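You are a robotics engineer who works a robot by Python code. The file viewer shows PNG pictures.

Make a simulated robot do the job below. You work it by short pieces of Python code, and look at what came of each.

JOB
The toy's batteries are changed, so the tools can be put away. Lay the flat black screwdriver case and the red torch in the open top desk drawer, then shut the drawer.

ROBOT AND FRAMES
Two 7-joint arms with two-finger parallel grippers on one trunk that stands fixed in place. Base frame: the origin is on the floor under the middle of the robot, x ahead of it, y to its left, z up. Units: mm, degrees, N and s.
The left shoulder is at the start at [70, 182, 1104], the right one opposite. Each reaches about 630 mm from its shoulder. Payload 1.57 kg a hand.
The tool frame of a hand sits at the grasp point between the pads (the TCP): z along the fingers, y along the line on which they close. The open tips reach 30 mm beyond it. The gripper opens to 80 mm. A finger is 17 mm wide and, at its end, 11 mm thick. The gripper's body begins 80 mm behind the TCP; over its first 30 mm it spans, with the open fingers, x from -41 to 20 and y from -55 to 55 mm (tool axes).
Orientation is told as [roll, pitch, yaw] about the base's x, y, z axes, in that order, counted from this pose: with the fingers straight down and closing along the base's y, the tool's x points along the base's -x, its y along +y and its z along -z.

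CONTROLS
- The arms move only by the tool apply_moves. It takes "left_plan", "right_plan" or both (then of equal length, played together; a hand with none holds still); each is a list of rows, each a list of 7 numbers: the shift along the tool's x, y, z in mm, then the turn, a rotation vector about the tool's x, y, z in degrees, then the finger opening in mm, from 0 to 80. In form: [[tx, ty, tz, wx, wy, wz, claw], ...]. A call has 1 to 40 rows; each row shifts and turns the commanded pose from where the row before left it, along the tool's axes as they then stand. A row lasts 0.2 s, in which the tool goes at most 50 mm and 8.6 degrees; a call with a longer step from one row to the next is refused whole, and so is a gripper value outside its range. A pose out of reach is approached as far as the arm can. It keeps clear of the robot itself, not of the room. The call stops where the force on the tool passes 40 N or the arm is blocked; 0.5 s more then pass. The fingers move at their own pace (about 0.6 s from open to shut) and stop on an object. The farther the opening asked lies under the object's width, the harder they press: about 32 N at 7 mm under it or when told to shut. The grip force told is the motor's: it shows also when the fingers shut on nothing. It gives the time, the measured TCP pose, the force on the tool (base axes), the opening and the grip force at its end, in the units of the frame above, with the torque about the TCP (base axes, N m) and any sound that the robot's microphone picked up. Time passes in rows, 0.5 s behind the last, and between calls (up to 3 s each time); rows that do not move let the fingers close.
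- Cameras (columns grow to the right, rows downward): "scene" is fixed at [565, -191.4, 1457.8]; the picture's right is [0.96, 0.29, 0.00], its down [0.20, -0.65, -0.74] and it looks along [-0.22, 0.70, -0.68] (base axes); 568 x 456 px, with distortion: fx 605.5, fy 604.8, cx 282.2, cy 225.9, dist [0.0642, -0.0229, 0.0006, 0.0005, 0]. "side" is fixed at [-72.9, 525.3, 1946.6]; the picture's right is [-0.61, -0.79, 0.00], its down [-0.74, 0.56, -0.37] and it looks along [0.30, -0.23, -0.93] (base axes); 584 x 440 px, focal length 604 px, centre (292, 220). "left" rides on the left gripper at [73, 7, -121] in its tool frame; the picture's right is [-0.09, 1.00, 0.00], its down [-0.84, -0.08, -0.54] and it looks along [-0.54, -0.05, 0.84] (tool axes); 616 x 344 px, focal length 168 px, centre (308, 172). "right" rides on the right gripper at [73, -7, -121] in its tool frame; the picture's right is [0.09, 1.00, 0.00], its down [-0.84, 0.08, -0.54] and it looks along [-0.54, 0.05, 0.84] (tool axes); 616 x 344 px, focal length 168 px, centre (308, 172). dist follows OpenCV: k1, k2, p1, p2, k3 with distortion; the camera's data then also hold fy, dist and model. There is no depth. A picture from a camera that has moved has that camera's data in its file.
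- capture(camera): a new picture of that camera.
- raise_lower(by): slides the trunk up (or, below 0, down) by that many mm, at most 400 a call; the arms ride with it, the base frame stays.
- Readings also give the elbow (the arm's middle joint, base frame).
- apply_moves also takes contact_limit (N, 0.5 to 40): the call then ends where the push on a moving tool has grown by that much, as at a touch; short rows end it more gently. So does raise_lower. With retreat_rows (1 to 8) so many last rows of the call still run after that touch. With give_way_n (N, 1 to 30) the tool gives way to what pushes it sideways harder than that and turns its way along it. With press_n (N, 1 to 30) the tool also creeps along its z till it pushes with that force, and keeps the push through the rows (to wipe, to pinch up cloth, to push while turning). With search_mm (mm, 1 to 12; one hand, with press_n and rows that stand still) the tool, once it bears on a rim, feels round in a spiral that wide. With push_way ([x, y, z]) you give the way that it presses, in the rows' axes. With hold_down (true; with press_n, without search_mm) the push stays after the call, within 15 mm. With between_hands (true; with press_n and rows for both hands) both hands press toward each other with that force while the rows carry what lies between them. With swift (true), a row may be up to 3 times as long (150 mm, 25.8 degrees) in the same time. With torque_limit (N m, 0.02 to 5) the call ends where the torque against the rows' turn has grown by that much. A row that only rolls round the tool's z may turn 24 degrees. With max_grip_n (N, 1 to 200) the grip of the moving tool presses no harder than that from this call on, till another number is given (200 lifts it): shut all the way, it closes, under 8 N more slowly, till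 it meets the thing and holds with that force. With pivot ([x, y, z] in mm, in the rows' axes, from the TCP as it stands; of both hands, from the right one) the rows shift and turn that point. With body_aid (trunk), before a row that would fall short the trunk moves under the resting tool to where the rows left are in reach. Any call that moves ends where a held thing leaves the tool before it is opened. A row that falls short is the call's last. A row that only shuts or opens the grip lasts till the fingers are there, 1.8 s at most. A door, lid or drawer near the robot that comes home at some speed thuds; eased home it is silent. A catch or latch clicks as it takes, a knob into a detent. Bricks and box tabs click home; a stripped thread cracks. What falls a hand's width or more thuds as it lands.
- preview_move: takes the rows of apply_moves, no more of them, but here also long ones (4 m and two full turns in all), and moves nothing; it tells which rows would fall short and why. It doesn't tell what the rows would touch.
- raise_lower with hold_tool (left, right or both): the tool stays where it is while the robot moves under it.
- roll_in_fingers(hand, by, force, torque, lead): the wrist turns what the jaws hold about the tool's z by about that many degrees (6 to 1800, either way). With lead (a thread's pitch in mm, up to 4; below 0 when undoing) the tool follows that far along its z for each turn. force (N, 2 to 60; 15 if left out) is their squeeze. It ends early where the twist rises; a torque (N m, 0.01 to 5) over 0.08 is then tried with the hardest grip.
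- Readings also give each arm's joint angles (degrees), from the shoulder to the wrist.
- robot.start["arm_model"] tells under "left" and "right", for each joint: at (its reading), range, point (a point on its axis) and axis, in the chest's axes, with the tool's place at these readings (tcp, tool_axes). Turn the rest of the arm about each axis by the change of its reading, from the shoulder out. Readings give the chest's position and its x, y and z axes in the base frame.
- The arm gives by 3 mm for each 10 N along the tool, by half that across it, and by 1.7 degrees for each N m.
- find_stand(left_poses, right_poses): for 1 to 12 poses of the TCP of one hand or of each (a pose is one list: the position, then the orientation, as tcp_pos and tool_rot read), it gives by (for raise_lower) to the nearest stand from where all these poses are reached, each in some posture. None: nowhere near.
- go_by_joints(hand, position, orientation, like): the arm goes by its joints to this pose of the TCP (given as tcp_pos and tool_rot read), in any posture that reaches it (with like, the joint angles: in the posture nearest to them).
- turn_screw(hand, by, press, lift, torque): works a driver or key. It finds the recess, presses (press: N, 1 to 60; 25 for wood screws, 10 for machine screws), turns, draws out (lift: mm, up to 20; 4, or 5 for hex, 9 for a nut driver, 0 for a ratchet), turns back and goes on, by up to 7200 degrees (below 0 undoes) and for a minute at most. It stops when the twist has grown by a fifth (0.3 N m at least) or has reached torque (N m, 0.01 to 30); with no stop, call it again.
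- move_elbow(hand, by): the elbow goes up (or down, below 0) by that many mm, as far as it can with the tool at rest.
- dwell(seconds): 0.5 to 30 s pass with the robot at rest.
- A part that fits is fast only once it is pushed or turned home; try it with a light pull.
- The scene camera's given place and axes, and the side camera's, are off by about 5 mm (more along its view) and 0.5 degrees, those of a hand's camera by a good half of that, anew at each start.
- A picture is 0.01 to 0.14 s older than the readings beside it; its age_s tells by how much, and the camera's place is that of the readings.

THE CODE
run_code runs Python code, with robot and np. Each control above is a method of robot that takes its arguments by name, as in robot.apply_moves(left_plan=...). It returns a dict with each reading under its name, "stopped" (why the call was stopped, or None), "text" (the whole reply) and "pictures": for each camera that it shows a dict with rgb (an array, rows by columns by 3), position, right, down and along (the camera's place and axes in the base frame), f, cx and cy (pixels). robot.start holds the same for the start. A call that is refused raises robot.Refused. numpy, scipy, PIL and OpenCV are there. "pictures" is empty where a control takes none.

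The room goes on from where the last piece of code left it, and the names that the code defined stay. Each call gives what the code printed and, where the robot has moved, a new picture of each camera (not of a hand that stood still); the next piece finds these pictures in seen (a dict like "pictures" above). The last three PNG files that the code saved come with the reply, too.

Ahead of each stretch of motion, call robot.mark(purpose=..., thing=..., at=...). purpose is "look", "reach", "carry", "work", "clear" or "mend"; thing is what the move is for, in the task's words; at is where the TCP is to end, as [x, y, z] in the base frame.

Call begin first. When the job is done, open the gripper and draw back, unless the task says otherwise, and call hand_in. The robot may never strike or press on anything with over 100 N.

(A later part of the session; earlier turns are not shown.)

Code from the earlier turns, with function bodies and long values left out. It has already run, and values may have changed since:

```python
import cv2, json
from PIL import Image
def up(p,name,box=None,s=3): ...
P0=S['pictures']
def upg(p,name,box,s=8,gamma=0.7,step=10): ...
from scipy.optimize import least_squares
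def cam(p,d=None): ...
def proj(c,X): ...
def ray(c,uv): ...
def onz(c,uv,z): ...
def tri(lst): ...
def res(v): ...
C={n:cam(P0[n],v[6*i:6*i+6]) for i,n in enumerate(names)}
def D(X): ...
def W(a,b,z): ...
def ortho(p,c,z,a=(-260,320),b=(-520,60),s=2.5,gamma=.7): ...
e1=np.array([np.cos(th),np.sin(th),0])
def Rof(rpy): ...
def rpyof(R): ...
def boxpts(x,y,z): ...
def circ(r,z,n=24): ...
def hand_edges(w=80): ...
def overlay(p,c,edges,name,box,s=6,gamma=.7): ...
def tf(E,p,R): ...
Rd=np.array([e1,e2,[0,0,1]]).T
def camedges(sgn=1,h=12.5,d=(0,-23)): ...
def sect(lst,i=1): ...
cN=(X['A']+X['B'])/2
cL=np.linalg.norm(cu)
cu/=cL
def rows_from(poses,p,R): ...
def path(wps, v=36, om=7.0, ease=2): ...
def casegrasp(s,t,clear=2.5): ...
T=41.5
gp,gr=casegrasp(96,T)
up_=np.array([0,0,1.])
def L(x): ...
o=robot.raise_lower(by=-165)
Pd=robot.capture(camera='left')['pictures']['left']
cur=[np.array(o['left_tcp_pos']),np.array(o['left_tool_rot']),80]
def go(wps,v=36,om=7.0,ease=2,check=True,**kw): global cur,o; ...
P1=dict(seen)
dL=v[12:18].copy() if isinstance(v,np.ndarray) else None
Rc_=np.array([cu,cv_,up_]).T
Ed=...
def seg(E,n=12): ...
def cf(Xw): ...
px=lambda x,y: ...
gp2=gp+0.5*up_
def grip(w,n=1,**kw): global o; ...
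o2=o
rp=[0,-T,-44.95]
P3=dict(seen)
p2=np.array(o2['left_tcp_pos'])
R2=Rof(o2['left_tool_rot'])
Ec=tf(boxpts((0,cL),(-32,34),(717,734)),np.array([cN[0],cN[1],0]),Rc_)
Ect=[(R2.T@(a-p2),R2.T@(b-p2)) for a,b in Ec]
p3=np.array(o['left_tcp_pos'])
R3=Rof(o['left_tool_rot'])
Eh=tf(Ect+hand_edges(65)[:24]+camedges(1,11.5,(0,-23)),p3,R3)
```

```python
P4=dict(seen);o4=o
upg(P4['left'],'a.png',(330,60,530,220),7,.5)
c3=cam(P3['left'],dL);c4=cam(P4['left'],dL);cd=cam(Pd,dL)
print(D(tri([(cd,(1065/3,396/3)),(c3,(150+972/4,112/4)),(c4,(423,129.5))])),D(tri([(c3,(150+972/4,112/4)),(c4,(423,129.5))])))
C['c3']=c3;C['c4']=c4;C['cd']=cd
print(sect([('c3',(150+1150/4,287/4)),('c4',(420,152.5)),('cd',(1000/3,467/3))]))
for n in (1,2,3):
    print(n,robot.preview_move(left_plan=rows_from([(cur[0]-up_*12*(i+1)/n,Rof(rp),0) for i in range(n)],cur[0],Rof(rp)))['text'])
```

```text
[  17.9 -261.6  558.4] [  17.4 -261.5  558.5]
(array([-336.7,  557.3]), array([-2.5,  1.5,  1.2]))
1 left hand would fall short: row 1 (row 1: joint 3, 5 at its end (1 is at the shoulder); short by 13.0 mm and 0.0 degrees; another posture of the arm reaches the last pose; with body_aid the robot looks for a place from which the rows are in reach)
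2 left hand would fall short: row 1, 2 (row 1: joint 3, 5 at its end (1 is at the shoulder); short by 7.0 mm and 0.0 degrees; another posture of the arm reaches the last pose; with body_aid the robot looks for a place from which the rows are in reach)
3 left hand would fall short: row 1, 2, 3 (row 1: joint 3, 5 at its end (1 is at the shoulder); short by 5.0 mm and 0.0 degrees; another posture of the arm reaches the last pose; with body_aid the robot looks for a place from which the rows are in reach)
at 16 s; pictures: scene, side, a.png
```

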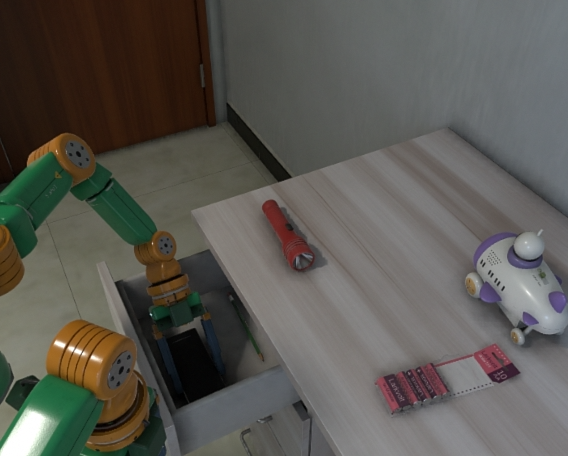

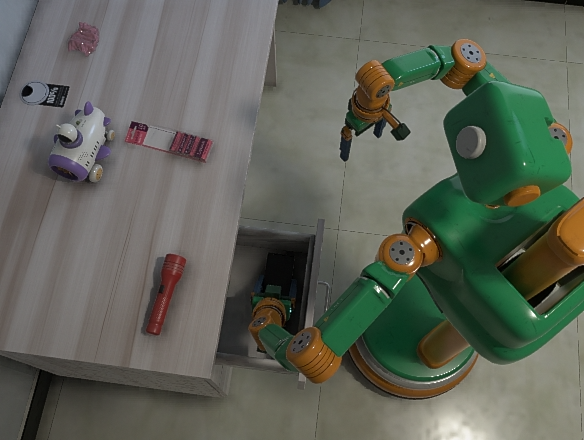

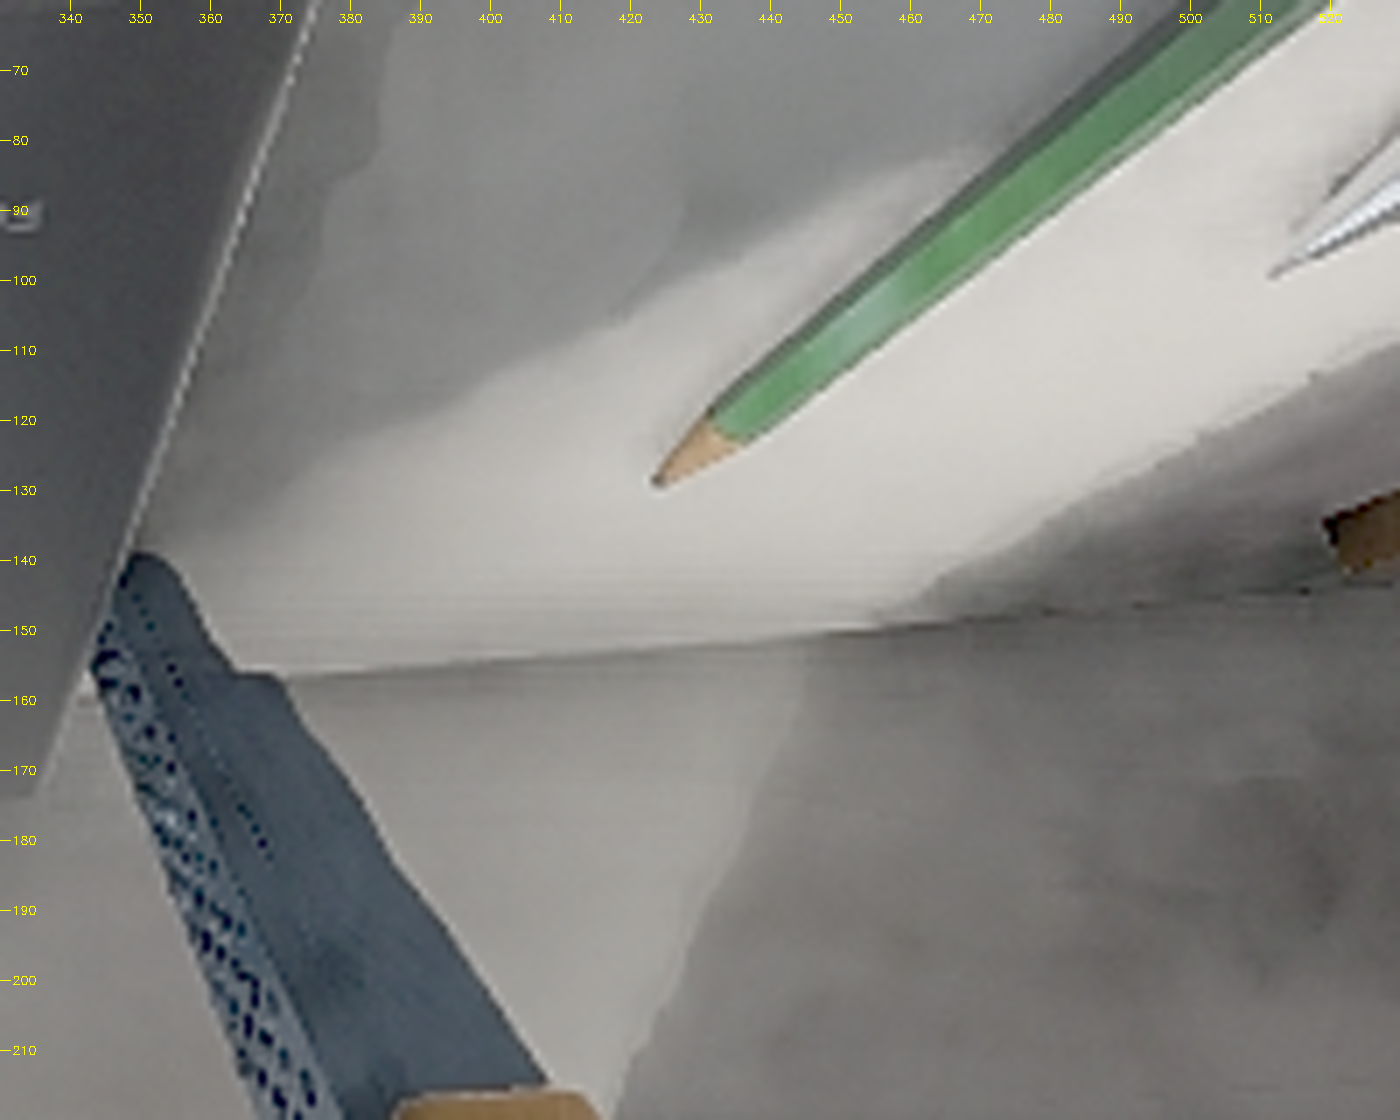

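```python
robot.mark(purpose='carry',thing='flat black screwdriver case',at=L(np.array(o4['left_tcp_pos'])-9*up_))
o=robot.raise_lower(by=-10,contact_limit=4);print(o['stopped']);print('\n'.join(l for l in o['text'].split('\n') if not l.startswith('right_')));print(D(o['left_tcp_pos']))
```

```text
None
clock: 17.6
left_tcp_pos: [240.9, 330.8, 586.0]
left_tool_rot: [0.2, -41.4, -44.8]
left_ft_force: [-0.2, -0.4, -1.7]
left_wrist_torque: [-0.01, 0.02, -0.02]
left_width: 64.8
left_grip_force: 32.3
left_joint angles: [89.8, 103.6, -145.4, 95.8, 164.2, -29.6, -121.4]
left_elbow: [29.4, 396.3, 912.8]
trunk travel left (down, up): [-567.0, 373.0]
chest position: [1.0, 1.6, 928.0]
chest axes: [[1.0, 0.0, -0.0018], [0.0, 1.0, -0.0025], [0.0018, 0.0025, 1.0]]
[ -98.4 -238.1  586. ]
at 18 s; pictures: scene, right, left, side
```

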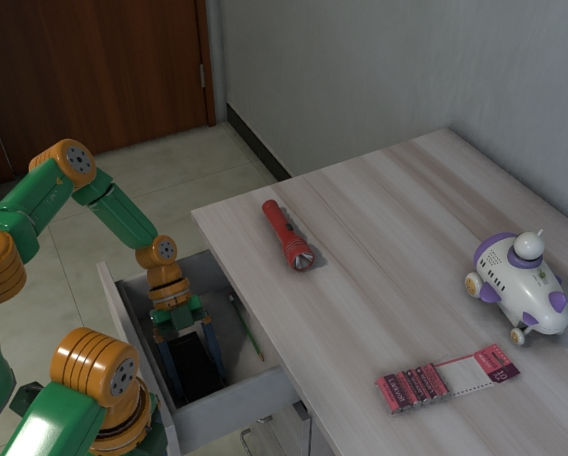

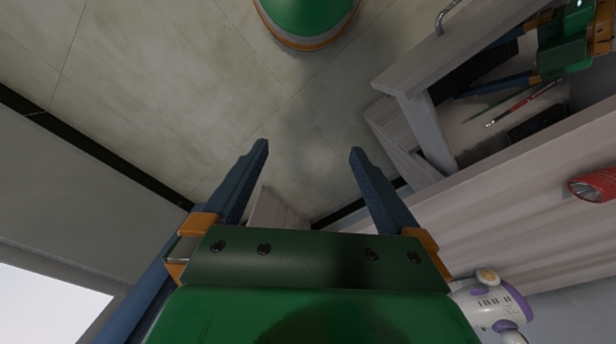

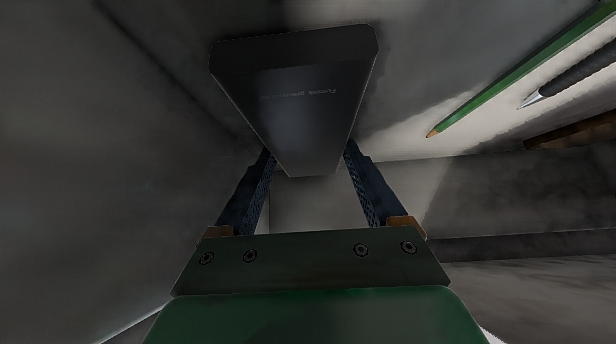

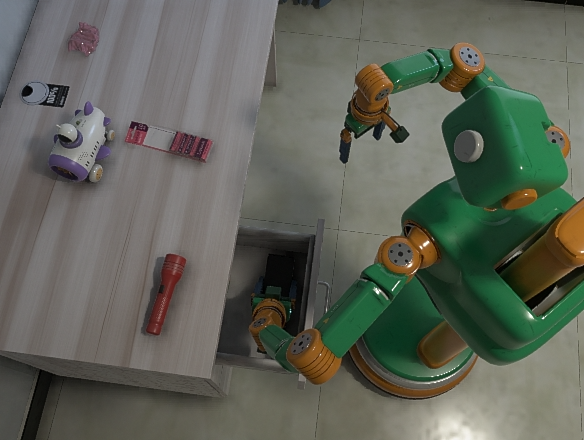

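```python
o=robot.raise_lower(by=-4,contact_limit=3);print(o['stopped']);print('\n'.join(l for l in o['text'].split('\n') if not l.startswith('right_')));print(D(o['left_tcp_pos']))
```

```text
the force on the tool changed by as much as was asked; the commanded pose is now the measured one
clock: 18.5
left_tcp_pos: [242.1, 331.7, 583.1]
left_tool_rot: [0.1, -41.4, -44.8]
left_ft_force: [-1.2, -0.2, -1.1]
left_wrist_torque: [-0.07, -0.03, -0.02]
left_width: 64.8
left_grip_force: 32.2
left_joint angles: [91.3, 103.6, -146.9, 95.2, 164.4, -29.9, -121.8]
left_elbow: [31.0, 398.3, 907.2]
trunk travel left (down, up): [-567.0, 373.0]
chest position: [1.0, 1.8, 927.9]
chest axes: [[1.0, 0.0, -0.0017], [0.0, 1.0, -0.0027], [0.0017, 0.0027, 1.0]]
stopped: the force on the tool changed by as much as was asked; the commanded pose is now the measured one
[ -96.9 -238.4  583.1]
at 19 s; pictures: scene, side
```

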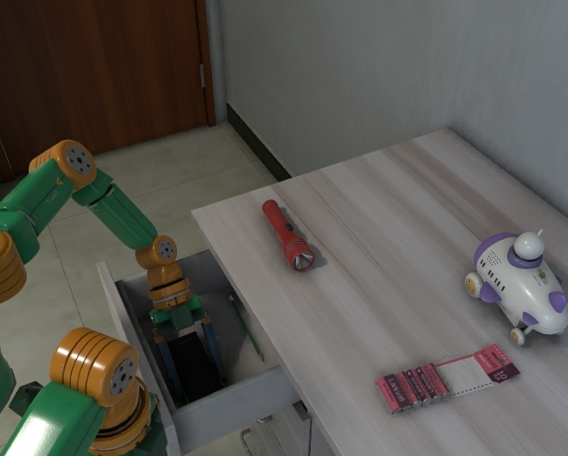

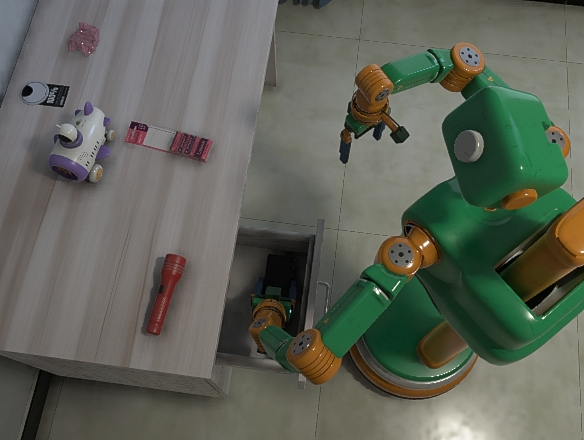

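```python
cur=[np.array(o['left_tcp_pos']),np.array(o['left_tool_rot']),0]
from scipy import ndimage as ndi
def redmask(p,seed,s=4):
    im=cv2.resize(p['rgb'],None,fx=s,fy=s,interpolation=cv2.INTER_CUBIC).astype(float)
    sc=(im[...,0]-im[...,1])/(im[...,0]+im[...,1]+1)
    lab,_=ndi.label(ndi.binary_closing(sc>0.19,iterations=3))
    m=ndi.binary_fill_holes(lab==lab[int(seed[1]*s),int(seed[0]*s)]);return m
views=[(P0['side'],C['side']),(P0['scene'],C['scene']),(P0['left'],C['left']),(Pd,cd)]
ms=[redmask(p,proj(c,W(124,-120,733))) for p,c in views]
sd=[(ndi.distance_transform_edt(~m)-ndi.distance_transform_edt(m))/4 for m in ms]
def tres(q):
    a0,z0,sa,sz,r,rh=q;out=[]
    ax=Rd@np.array([sa,1,sz]);ax/=np.linalg.norm(ax)
    for (p,c),S_ in zip(views,sd):
        for b,rr in [(-105,r),(-115,r),(-125,r),(-135,r),(-215,rh),(-224,rh)]:
            Xc=W(a0+sa*(b+135),b,z0+sz*(b+135));vv=Xc-c['t'];n=np.cross(ax,vv);n/=np.linalg.norm(n)
            for sg in (1,-1):
                u=proj(c,Xc+sg*rr*n)*4-.5
                out.append(ndi.map_coordinates(S_,[[u[1]],[u[0]]],order=1)[0])
    return np.array(out)
st=least_squares(tres,[122,734,.09,-.04,15,22],diff_step=1e-3,x_scale=[1,1,.01,.01,1,1]);tq=st.x;print(tq.round(3).tolist(),np.abs(st.fun).mean())
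tax=-(Rd@np.array([tq[2],1,tq[3]]));tax/=np.linalg.norm(tax);tyaw=np.degrees(np.arctan2(tax[1],tax[0]));print(tyaw)
def tpt(b): return W(tq[0]+tq[2]*(b+135),b,tq[1]+tq[3]*(b+135))
ty=np.cross(up_,tax);ty/=np.linalg.norm(ty);Rt=np.array([ty,np.cross(tax,ty),tax]).T
Et=tf(circ(tq[4],0),tpt(-73),Rt)+tf(circ(tq[4],0),tpt(-135),Rt)+tf(circ(tq[4],0),tpt(-150),Rt)+tf(circ(tq[5],0),tpt(-231),Rt)
overlay(Pd,cd,Et,'a.png',(410,90,616,230),7)
overlay(P0['side'],C['side'],Et,'b.png',(130,240,200,345),10)
overlay(P0['scene'],C['scene'],Et,'c.png',(250,190,330,280),10)
```

```text
[120.906, 736.203, 0.112, -0.053, 14.439, 21.33] 0.32037081434947123
-51.35846870323339
at 19 s; pictures: a.png, b.png, c.png
```

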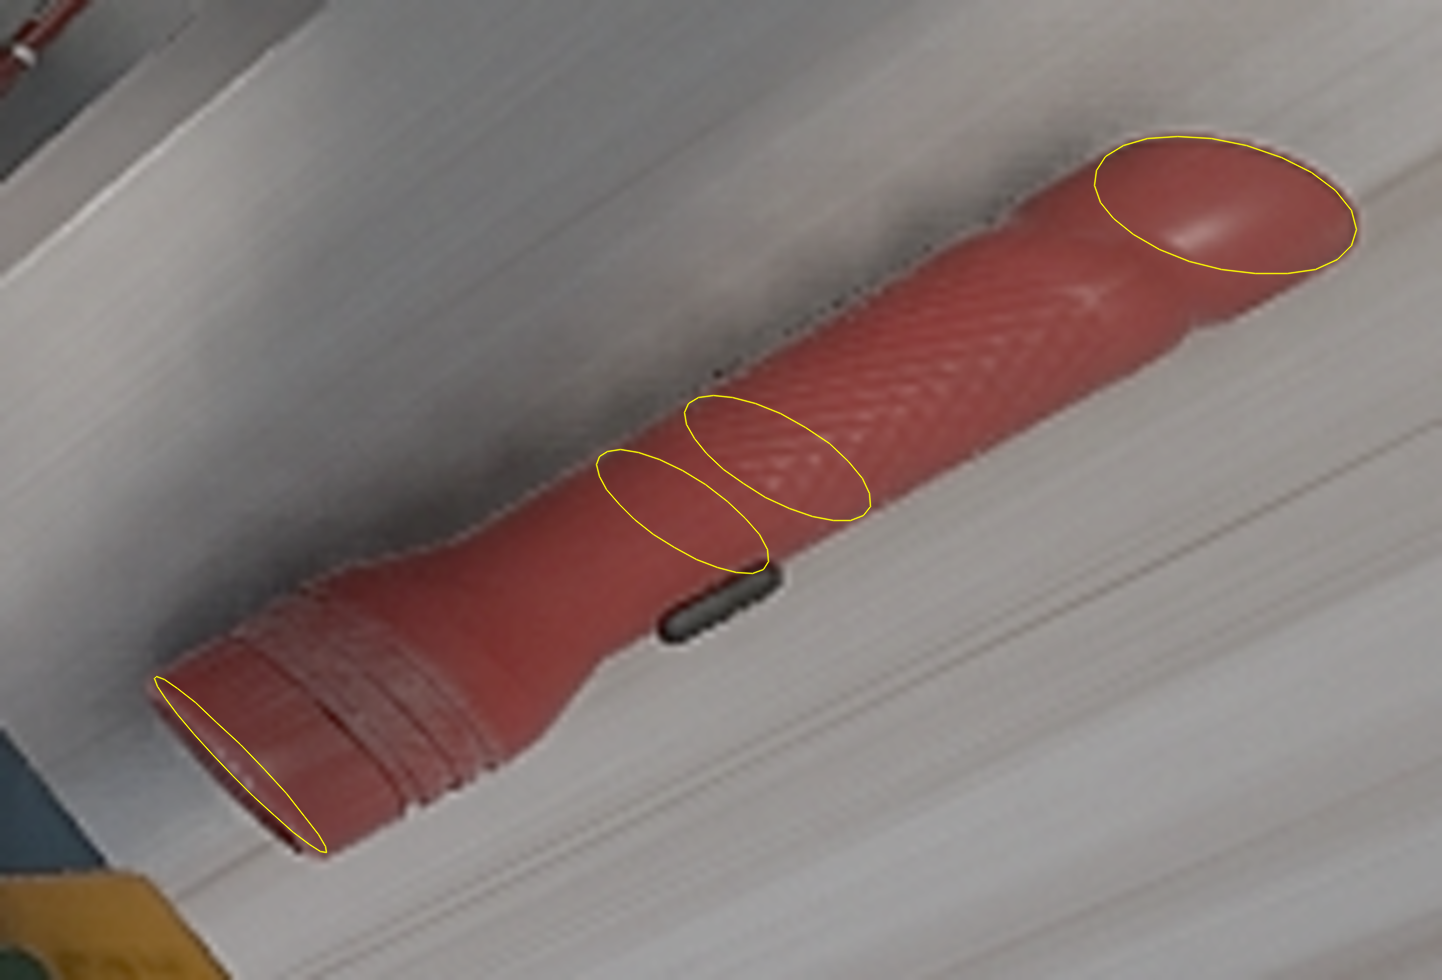

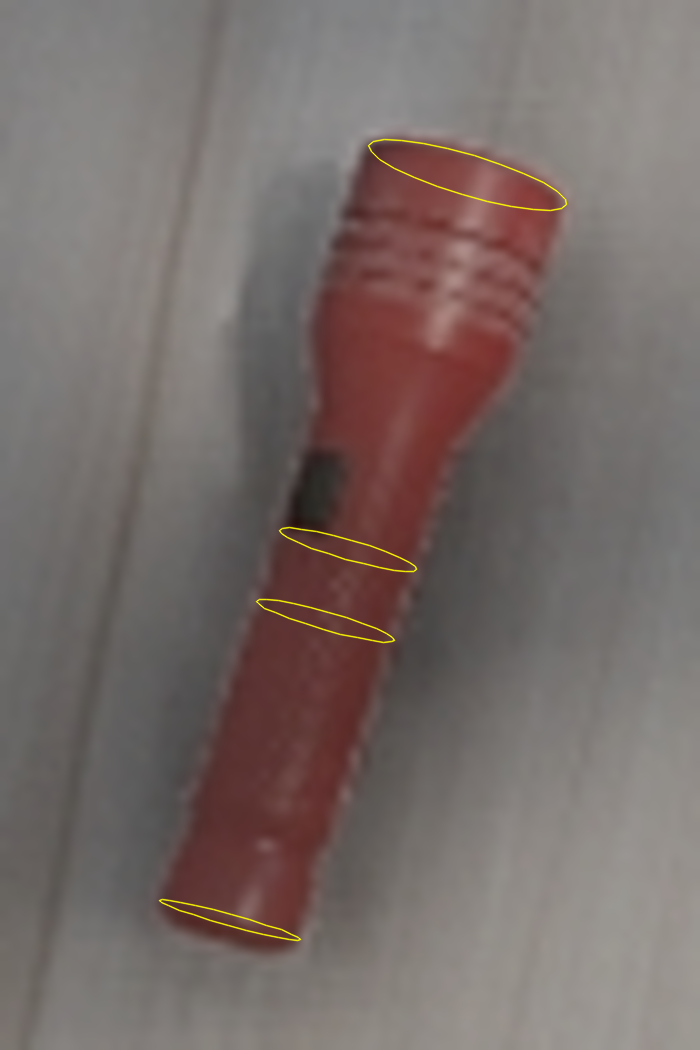

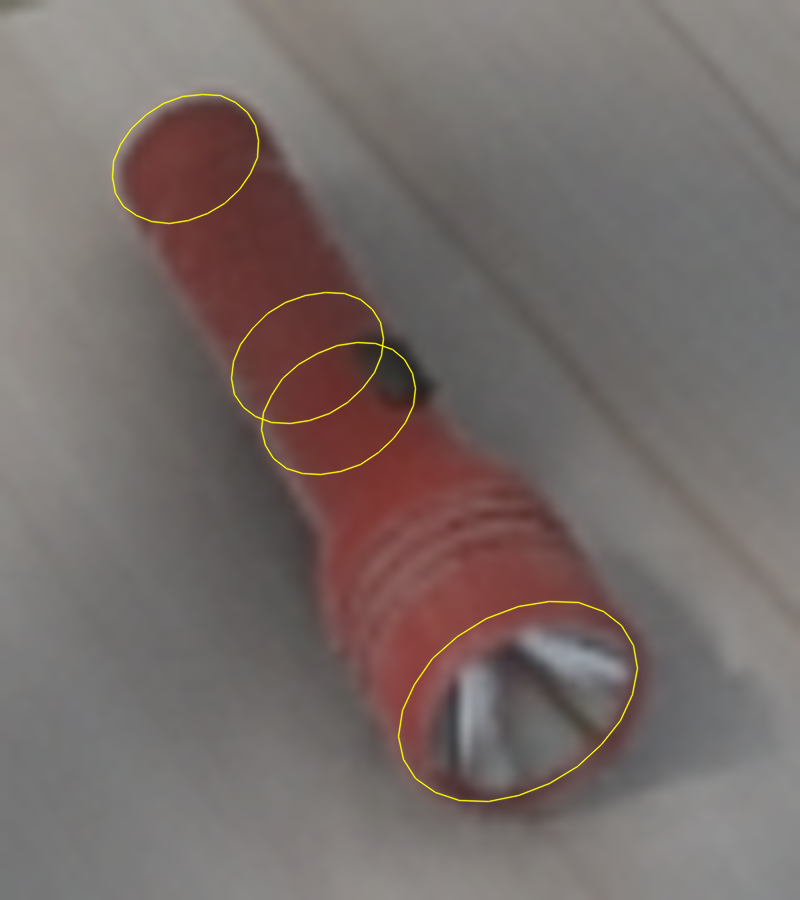

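```python
RL=14
tr_=[RL,0,tyaw];zt=Rof(tr_)[:,2]
tg=tpt(-135)-22.5*zt;tpre=tg-48*zt
print(tg,D(tg),tpre)
c0=cur[0].copy();r0=cur[1].copy()
wp1=[(c0+60*up_,r0,75),(W(-88,-222,735),[2,-33,-45.5],66),(W(0,-175,812),[9,-14,-48.5],48),(tpre,tr_,44)]
ps=path([(c0,r0,75)]+wp1,32,6.5)
print(len(ps),robot.preview_move(left_plan=rows_from(ps,c0,Rof(r0)))['text'])
for p,R,w in ps: print(D(p),rpyof(R),round(w))
rq=[RL,0,-44.95]
ext=[(tg,tr_),(tg+50*up_-10*e1,tr_),(W(-30,-140,805),rq),(W(-62,-140,740),rq),(W(-58,-140,650),rq),(W(-42,-140,595),rq),(W(-42,-140,585),rq)]
ps2=ps+[(p,Rof(r),44) for p,r in ext]
print(robot.preview_move(left_plan=rows_from(ps2,c0,Rof(r0)))['text'])
```

```text
[318.6 555.5 758. ] [ 115.5 -134.4  758. ] [309.5 548.2 804.6]
15 every row is in reach
[ -96.9 -238.4  593.3] [  0.1 -41.4 -44.8] 75
[ -96.9 -238.4  613.7] [  0.1 -41.4 -44.8] 75
[ -96.9 -238.3  644.4] [  0.1 -41.4 -44.8] 75
[ -96.1 -235.6  674.9] [  0.4 -40.  -44.9] 74
[ -93.6 -229.8  704.8] [  1.  -37.  -45.1] 70
[ -88.3 -222.3  734. ] [  2.  -33.1 -45.5] 66
[ -75.4 -213.3  760.2] [  3.3 -28.9 -46. ] 62
[ -56.7 -203.1  782.2] [  4.9 -24.6 -46.7] 57
[ -34.5 -191.8  799.9] [  6.6 -20.2 -47.4] 52
[  -9.  -179.3  811. ] [  8.4 -15.6 -48.2] 49
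[  18.7 -166.4  811.9] [ 10.1 -11.  -49.1] 47
[  47.  -154.6  811.2] [ 11.6  -6.9 -49.9] 45
[  75.5 -143.6  808.9] [ 12.9  -3.3 -50.6] 44
[  94.5 -136.5  806.3] [ 13.6  -1.  -51.1] 44
[ 104.  -133.1  804.6] [ 14.    0.  -51.4] 44
every row is in reach
at 19 s; pictures: scene, side
```

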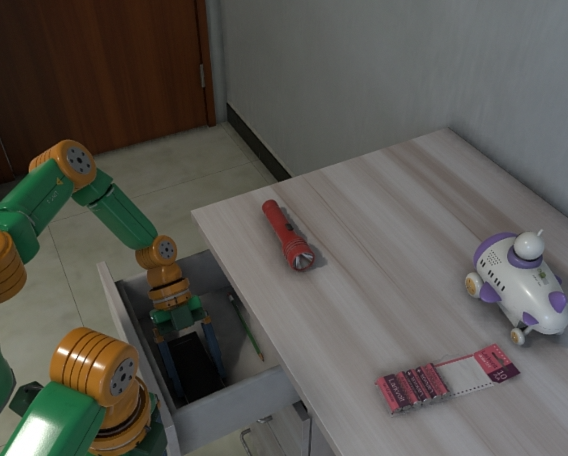

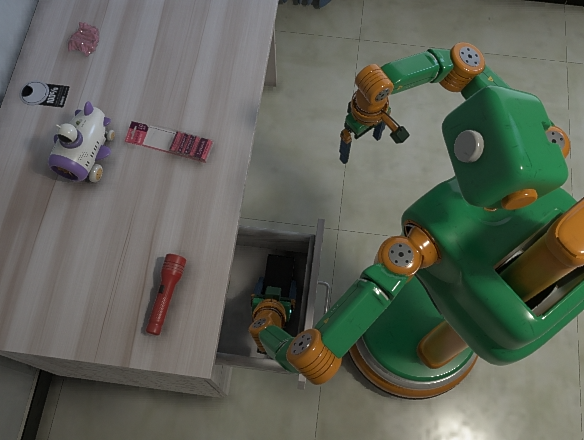

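```python
def go(wps,v=36,om=7.0,ease=2,check=True,wfun=None,**kw):
    global cur,o
    ps=path([tuple(cur)]+wps,v,om,ease)
    if wfun: ps=[(p,R,float(wfun(i,p))) for i,(p,R,w) in enumerate(ps)]
    rows=rows_from(ps,cur[0],Rof(cur[1]))
    if check:
        t=robot.preview_move(left_plan=rows)['text']
        if 'every row is in reach' not in t: print('NOT RUN:',t);return None
    o=robot.apply_moves(left_plan=rows,**kw)
    if o['stopped']: cur=[np.array(o['left_tcp_pos']),np.array(o['left_tool_rot']),wps[-1][2]]
    else: cur=[np.array(wps[-1][0],float),np.array(wps[-1][1],float),wps[-1][2]]
    print(len(rows),'rows; aim',wps[-1][0],np.array(wps[-1][1]),'stopped:',o['stopped'],'desk frame',D(o['left_tcp_pos']))
    print('\n'.join(l for l in o['text'].split('\n') if not l.startswith('right_')))
    return o
robot.mark(purpose='clear',thing='flat black screwdriver case',at=L(c0))
grip(75)
if not o['stopped'] and o['left_width']>71:
    robot.mark(purpose='reach',thing='red torch',at=L(tg))
    go(wp1,32,6.5,wfun=lambda i,p:75 if i<5 else 44)
```

```text
clock: 19.1
left_tcp_pos: [242.6, 331.0, 584.5]
left_tool_rot: [0.1, -41.4, -44.8]
left_ft_force: [0.1, -1.2, 0.4]
left_mean force: [0.17, 0.16, -0.28]
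left_wrist_torque: [-0.03, 0.0, -0.04]
left_width: 74.7
left_grip_force: 0.0
left_joint angles: [91.1, 103.6, -146.6, 95.4, 164.2, -29.8, -121.5]
left_elbow: [31.0, 398.3, 907.2]
left joints allow a turn about the tool's z of: [50.0, -290.0]
trunk travel left (down, up): [-567.0, 373.0]
chest position: [0.9, 1.3, 927.9]
chest axes: [[1.0, 0.0, -0.0016], [0.0, 1.0, -0.0022], [0.0016, 0.0022, 1.0]]
15 rows; aim [309.5 548.2 804.6] [ 14.    0.  -51.4] stopped: None desk frame [ 102.3 -133.   806.6]
clock: 23.1
left_tcp_pos: [308.3, 547.1, 806.6]
left_tool_rot: [14.1, -0.3, -51.2]
left_ft_force: [0.0, -0.5, 0.1]
left_wrist_torque: [-0.02, 0.02, 0.03]
left_width: 43.5
left_grip_force: 0.1
left_joint angles: [-14.0, 111.5, -0.9, 53.5, 115.0, -76.2, -85.0]
left_elbow: [111.0, 383.6, 1000.0]
left joints allow a turn about the tool's z of: [90.0, -270.0]
trunk travel left (down, up): [-567.0, 373.0]
chest position: [1.4, 1.7, 927.5]
chest axes: [[1.0, 0.0, -0.0022], [0.0, 1.0, -0.0026], [0.0022, 0.0026, 1.0]]
at 23 s; pictures: scene, left, side
```

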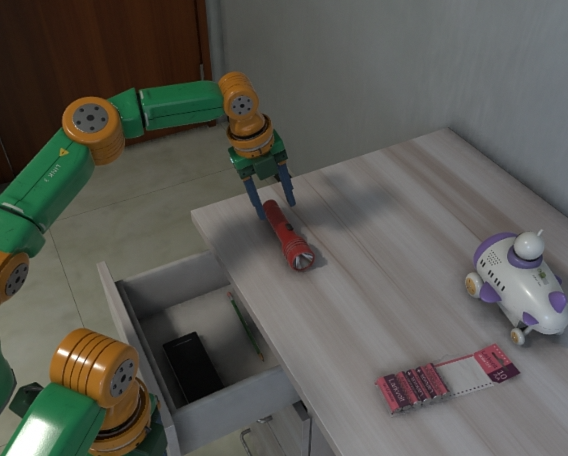

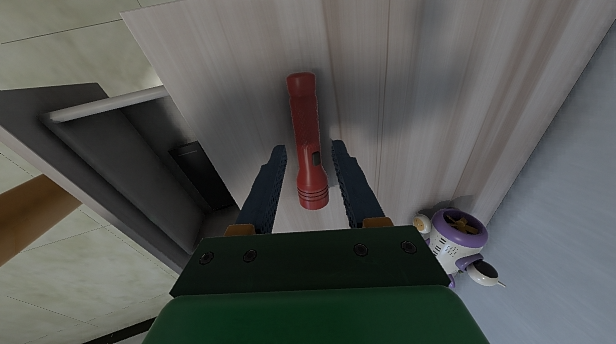

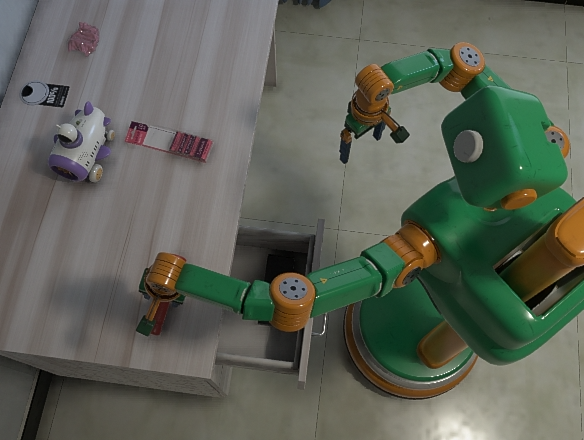

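```python
P5=dict(seen);o5=o
c5=cam(P5['left'],dL)
overlay(P5['left'],c5,Et+tf(hand_edges(44)[:24],tg,Rof(tr_)),'a.png',(250,60,370,220),8,.6)
p4=np.array([242.4,331.3,584]);R4=Rof([.1,-41.4,-44.8])
Ec2=tf(boxpts((0,166),(-32.5,33.5),(718,735)),np.array([cN[0],cN[1],0]),Rc_)
Ecd=tf([(R2.T@(a-p2),R2.T@(b-p2)) for a,b in Ec2],p4,R4)
q=D(np.array([x for ab in Ecd for x in ab]));print(q.min(0),q.max(0))
overlay(P5['scene'],C['scene'],Ecd,'b.png',(90,240,300,440),6,.55)
```

```text
[-130.4 -322.8  554. ] [ -63.9 -156.6  571.6]
at 23 s; pictures: a.png, b.png
```

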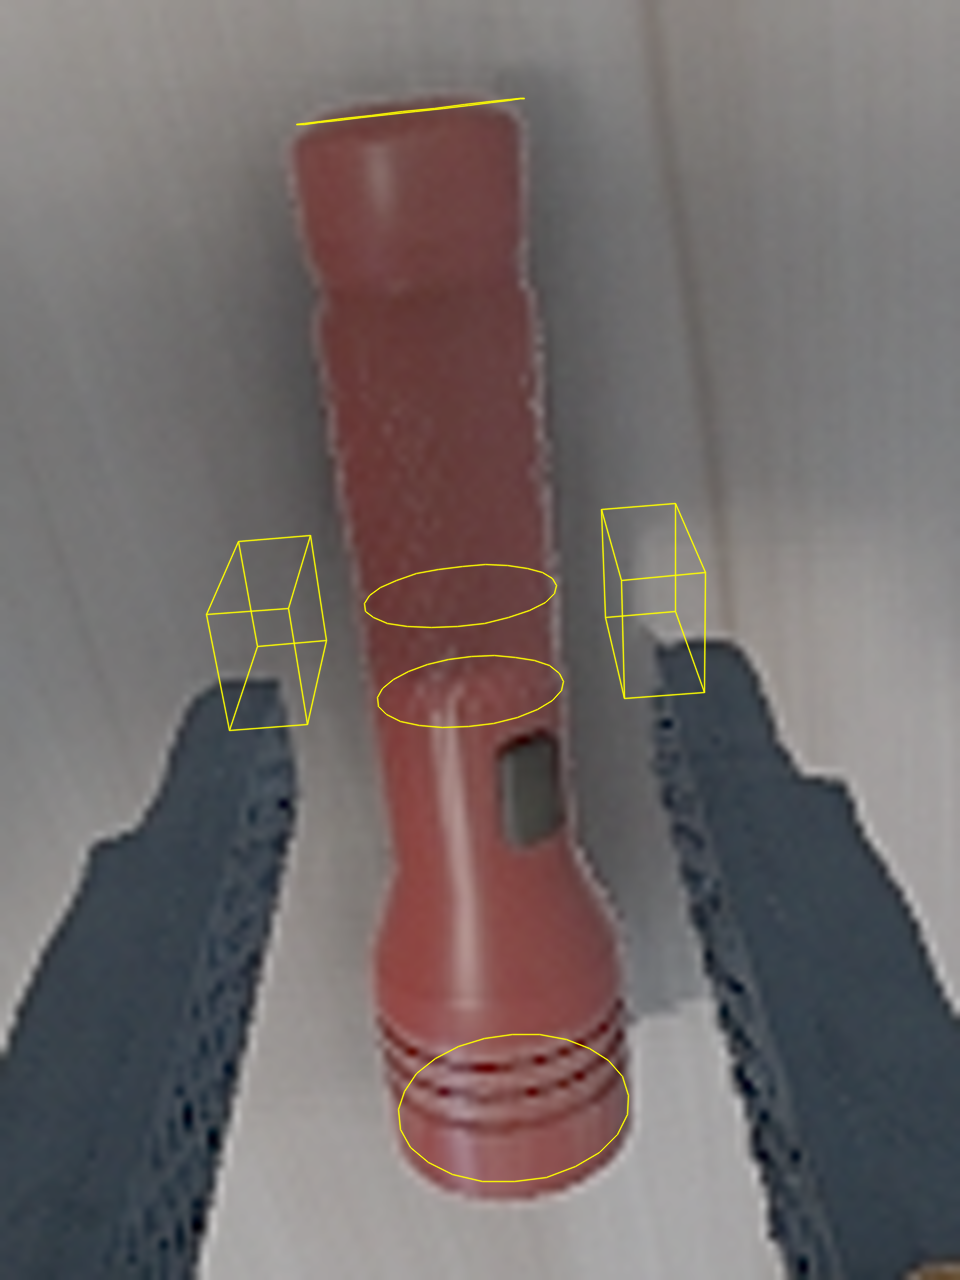

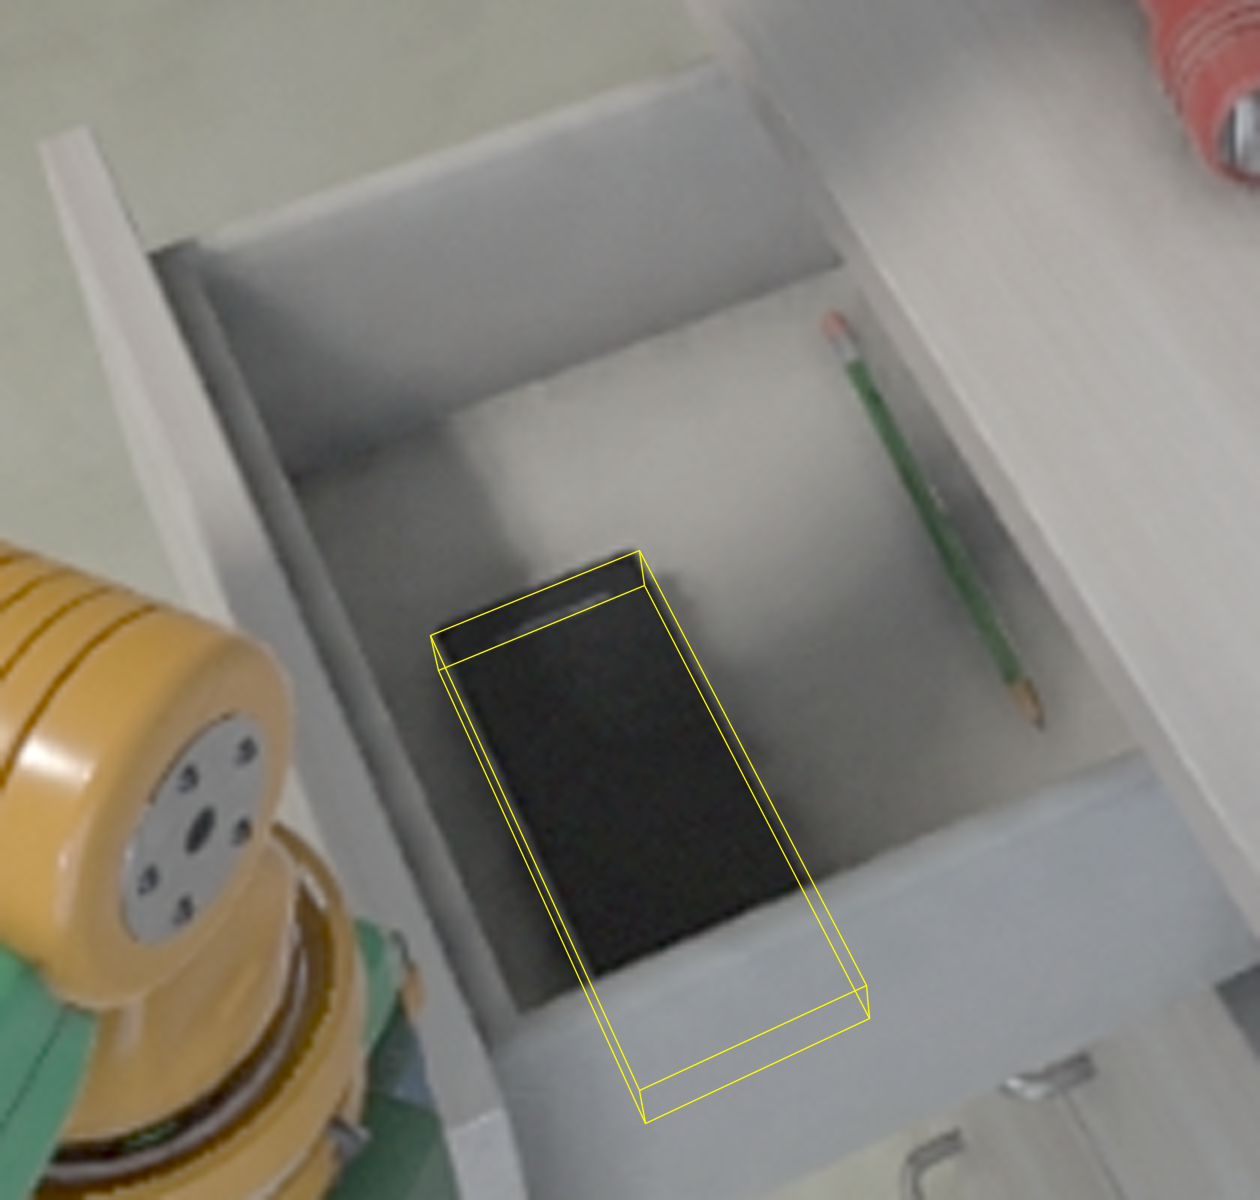

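```python
robot.mark(purpose='reach',thing='red torch',at=L(tg))
go([(tg,tr_,44)],v=8,ease=1,contact_limit=6)
if not o['stopped']:
    grip(0)
```

```text
8 rows; aim [318.6 555.5 758. ] [ 14.    0.  -51.4] stopped: None desk frame [ 115.1 -134.7  759.2]
clock: 25.6
left_tcp_pos: [318.5, 555.0, 759.2]
left_tool_rot: [14.1, -0.3, -51.2]
left_ft_force: [0.1, -0.4, 0.3]
left_wrist_torque: [-0.01, 0.02, -0.03]
left_width: 43.5
left_grip_force: 0.0
left_joint angles: [-28.5, 108.5, 5.3, 50.8, 117.6, -68.2, -86.6]
left_elbow: [123.6, 387.8, 981.6]
left joints allow a turn about the tool's z of: [80.0, -270.0]
trunk travel left (down, up): [-567.0, 373.0]
chest position: [1.5, 1.8, 927.5]
chest axes: [[1.0, 0.0, -0.0023], [0.0, 1.0, -0.0027], [0.0023, 0.0027, 1.0]]
clock: 26.7
left_tcp_pos: [318.7, 555.1, 758.8]
left_tool_rot: [14.1, 0.1, -51.2]
left_ft_force: [-0.1, 0.3, 0.4]
left_mean force: [-0.19, 0.03, -0.29]
left_wrist_torque: [0.01, 0.0, -0.04]
left_width: 28.1
left_grip_force: 31.9
left_joint angles: [-28.3, 108.6, 5.0, 51.3, 117.1, -68.0, -86.1]
left_elbow: [123.4, 387.4, 981.1]
left joints allow a turn about the tool's z of: [80.0, -270.0]
trunk travel left (down, up): [-567.0, 373.0]
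chest position: [3.4, 2.9, 929.1]
chest axes: [[1.0, 0.0, -0.0024], [0.0, 1.0, -0.0029], [0.0024, 0.0029, 1.0]]
at 27 s; pictures: scene, left, side
```

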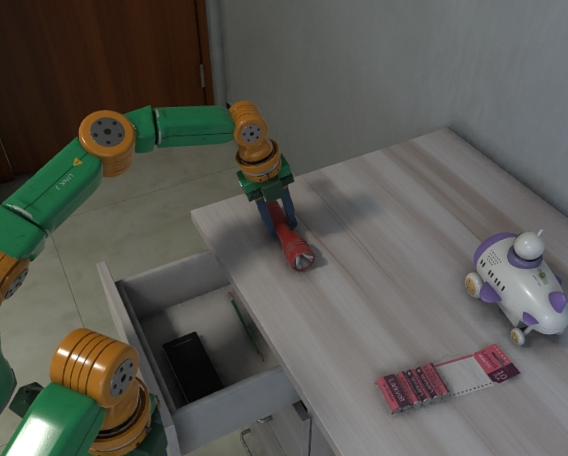

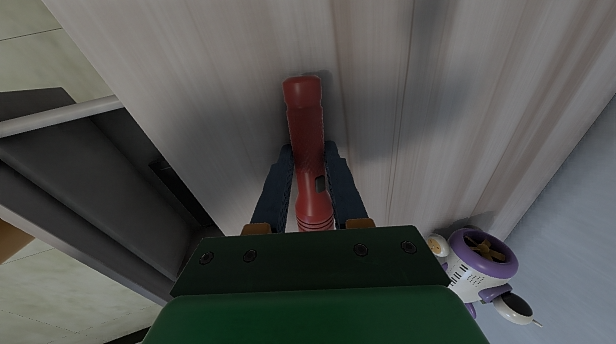

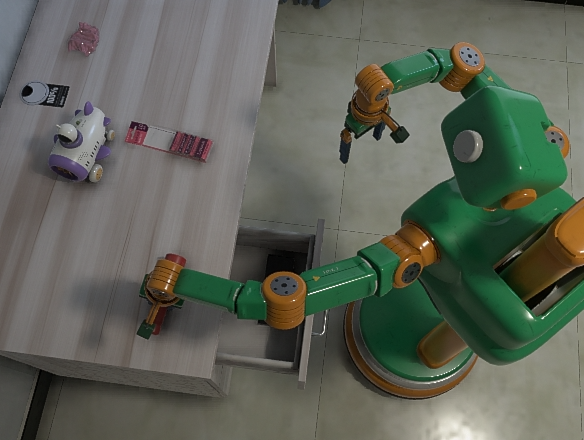

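```python
P6=dict(seen);o6=o
tplace=W(-39.5,-139.5,595)
robot.mark(purpose='carry',thing='red torch',at=L(tplace))
go([(tg+30*up_-6*e1,tr_,0),(W(40,-137,812),[RL,0,-48.5],0),(W(-48,-141,790),[RL,0,-45.5],0),(W(-66,-143,730),rq,0),(W(-58,-142,670),rq,0),(W(-42,-140,615),rq,0)],v=24,om=6,ease=3)
```

```text
19 rows; aim [211.3 440.1 615. ] [ 14.   0. -45.] stopped: None desk frame [ -41.3 -139.5  615.1]
clock: 31.7
left_tcp_pos: [211.4, 440.9, 615.1]
left_tool_rot: [13.8, -0.1, -45.1]
left_ft_force: [0.1, -0.2, -2.6]
left_wrist_torque: [0.07, 0.04, 0.03]
left_width: 28.0
left_grip_force: 32.7
left_joint angles: [36.7, 109.9, -84.9, 113.9, 67.6, -34.1, -23.4]
left_elbow: [41.6, 395.2, 972.7]
left joints allow a turn about the tool's z of: [330.0, -200.0]
trunk travel left (down, up): [-567.0, 373.0]
chest position: [3.0, 2.7, 929.0]
chest axes: [[1.0, 0.0, -0.0019], [0.0, 1.0, -0.0027], [0.0019, 0.0027, 1.0]]
at 32 s; pictures: scene, left, side
```

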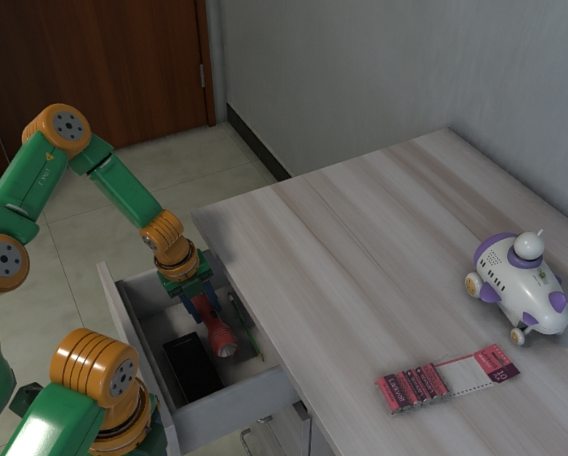

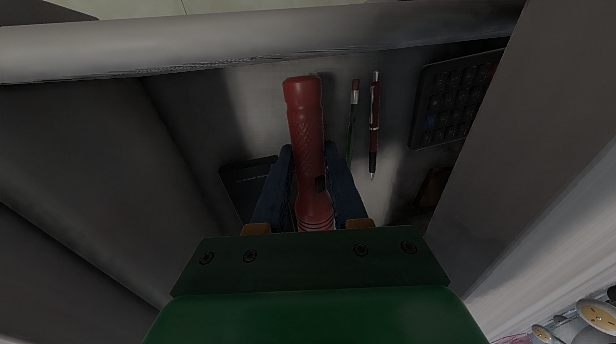

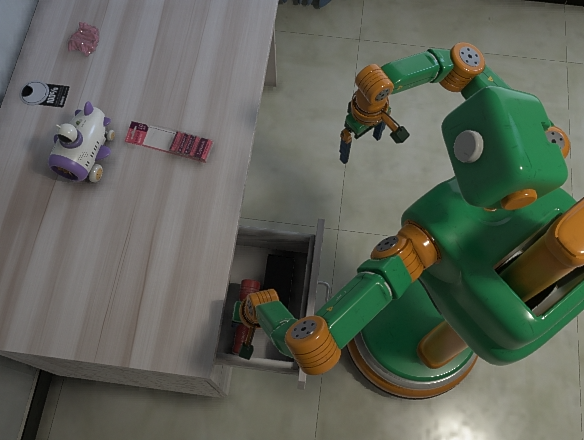

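```python
P7=dict(seen);o7=o
robot.mark(purpose='carry',thing='red torch',at=L(tplace))
zs=[610,605,601,598.5,596.8,595.3,593.8,592.3,591,590]
ps=[(W(-42+2*min(1,(615-z)/14),-140,z),Rof(rq),0) for z in zs]
rows=rows_from(ps,cur[0],Rof(cur[1]))
t=robot.preview_move(left_plan=rows)['text'];print(t)
if 'every row' in t:
    o=robot.apply_moves(left_plan=rows,contact_limit=4)
    print(o['stopped']);print('\n'.join(l for l in o['text'].split('\n') if not l.startswith('right_')));print(D(o['left_tcp_pos']))
    cur=[np.array(o['left_tcp_pos']),np.array(o['left_tool_rot']),0] if o['stopped'] else [ps[-1][0],np.array(rq),0]
```

```text
every row is in reach
stopped in row 10 (left hand): the force on the tool changed by as much as was asked; the commanded pose now lies on the row's line, as far along as the tool got
clock: 34.2
left_tcp_pos: [213.5, 439.3, 592.6]
left_tool_rot: [14.1, -0.2, -44.7]
left_ft_force: [0.3, -0.2, -2.0]
left_wrist_torque: [0.04, 0.05, -0.01]
left_width: 28.0
left_grip_force: 32.5
left_joint angles: [36.1, 105.0, -87.9, 110.3, 61.7, -31.6, -17.8]
left_elbow: [48.1, 399.3, 957.7]
left joints allow a turn about the tool's z of: [320.0, -200.0]
trunk travel left (down, up): [-566.0, 374.0]
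chest position: [2.2, 2.2, 929.4]
chest axes: [[1.0, 0.0, -0.0019], [0.0, 1.0, -0.0026], [0.0019, 0.0026, 1.0]]
stopped in row 10 (left hand): the force on the tool changed by as much as was asked; the commanded pose now lies on the row's line, as far along as the tool got
[ -41.  -142.1  592.6]
at 34 s; pictures: scene, left, side
```

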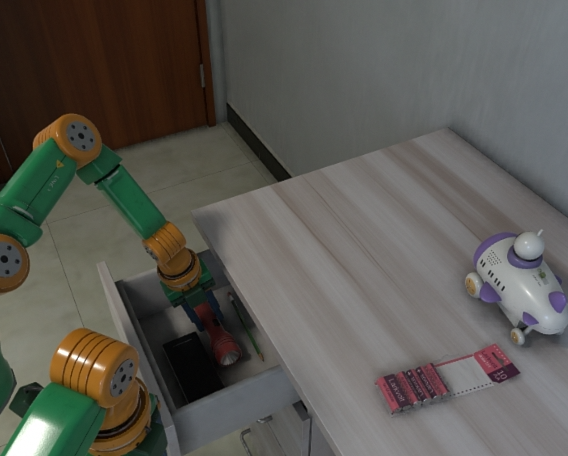

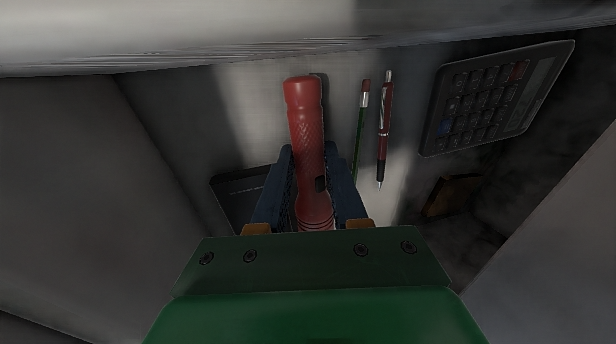

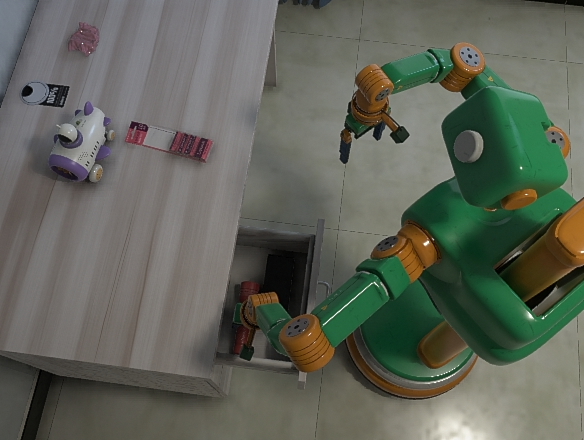

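```python
P8=dict(seen);o8=o
upg(P0['scene'],'t1.png',(270,385,330,445),12,.55);upg(P1['right'],'t2.png',(350,85,440,175),8,.55)
Image.fromarray(np.hstack([np.array(Image.open(f't{i}.png')) for i in (1,2)])).save('a.png')
# lower drawer's right top corner lies in the plane b=-378.7
for uv in [(100+1213/6,180+1447/6),(100+1262/6,180+1428/6)]:
    d=Rd.T@ray(C['scene'],uv);o_=D(C['scene']['t']);print(o_+d*(-378.7-o_[1])/d[1])
for uv in [(100+955/6,180+1445/6),(100+195/6,180+1368/6)]:
    d=Rd.T@ray(C['scene'],uv);o_=D(C['scene']['t']);print('handle',o_+d*(-258-o_[1])/d[1])
c0=cur[0].copy();r0=cur[1].copy()
tip=np.array([0,11,30.])
def pushpose(a,b,z,r): return W(a,b,z)-Rof(r)@tip
for dzt in (0,120,170):
  for b,ra,rb in [(-200,[22,0,-45],[35,0,-45]),(-200,[30,0,-45],[30,0,-45]),(-180,[22,-30,-45],[32,-30,-45])]:
    wp=[(c0-45*Rof(r0)[:,2],r0,38),(W(-100,-150,745)-dzt*up_,[16,ra[1]/3,-45],0),(W(-205,b+15,745)-dzt*up_,ra,0),(pushpose(-205,b,650,ra)-dzt*up_,ra,0),(pushpose(15,b,650,rb)-dzt*up_,rb,0)]
    ps=path([(c0,r0,38)]+wp,30,6.5)
    print(dzt,b,ra,len(ps),robot.preview_move(left_plan=rows_from(ps,c0,Rof(r0)))['text'])
```

```text
[  32.7 -378.7  526. ]
[  48.6 -378.7  523.3]
handle [   6.  -258.   362.3]
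handle [-213.1 -258.   582. ]
0 -200 [22, 0, -45] 22 left hand would fall short: row 8, 9, 10, 11, 12, 13 (row 8: joint 2, 4 at its end (1 is at the shoulder); short by 25.0 mm and 2.0 degrees; another posture of the arm reaches the last pose; with body_aid the robot looks for a place from which the rows are in reach)
0 -200 [30, 0, -45] 22 left hand would fall short: row 8, 9, 10, 11, 12, 13 (row 8: joint 2, 4 at its end (1 is at the shoulder); short by 29.0 mm and 4.0 degrees; another posture of the arm reaches the last pose; with body_aid the robot looks for a place from which the rows are in reach)
0 -180 [22, -30, -45] 22 left hand would fall short: row 8, 9, 10, 11, 12, 13 (row 8: joint 2 at its end (1 is at the shoulder); short by 24.0 mm and 5.0 degrees; another posture of the arm reaches the last pose; with body_aid the robot looks for a place from which the rows are in reach)
120 -200 [22, 0, -45] 19 left hand would fall short: row 6, 7, 8 (row 6: joint 4 at its end (1 is at the shoulder); short by 16.0 mm and 1.0 degrees; another posture of the arm reaches the last pose; with body_aid the robot looks for a place from which the rows are in reach)
120 -200 [30, 0, -45] 19 left hand would fall short: row 6, 7, 8 (row 6: joint 4 at its end (1 is at the shoulder); short by 21.0 mm and 3.0 degrees; another posture of the arm reaches the last pose; with body_aid the robot looks for a place from which the rows are in reach)
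120 -180 [22, -30, -45] 19 every row is in reach
170 -200 [22, 0, -45] 20 left hand would fall short: row 9 (row 9: joint 4 at its end (1 is at the shoulder); short by 11.0 mm and 0.0 degrees; another posture of the arm reaches the last pose; with body_aid the robot looks for a place from which the rows are in reach)
170 -200 [30, 0, -45] 20 every row is in reach
170 -180 [22, -30, -45] 20 every row is in reach
at 34 s; pictures: scene, side, t1.png, t2.png, a.png
```

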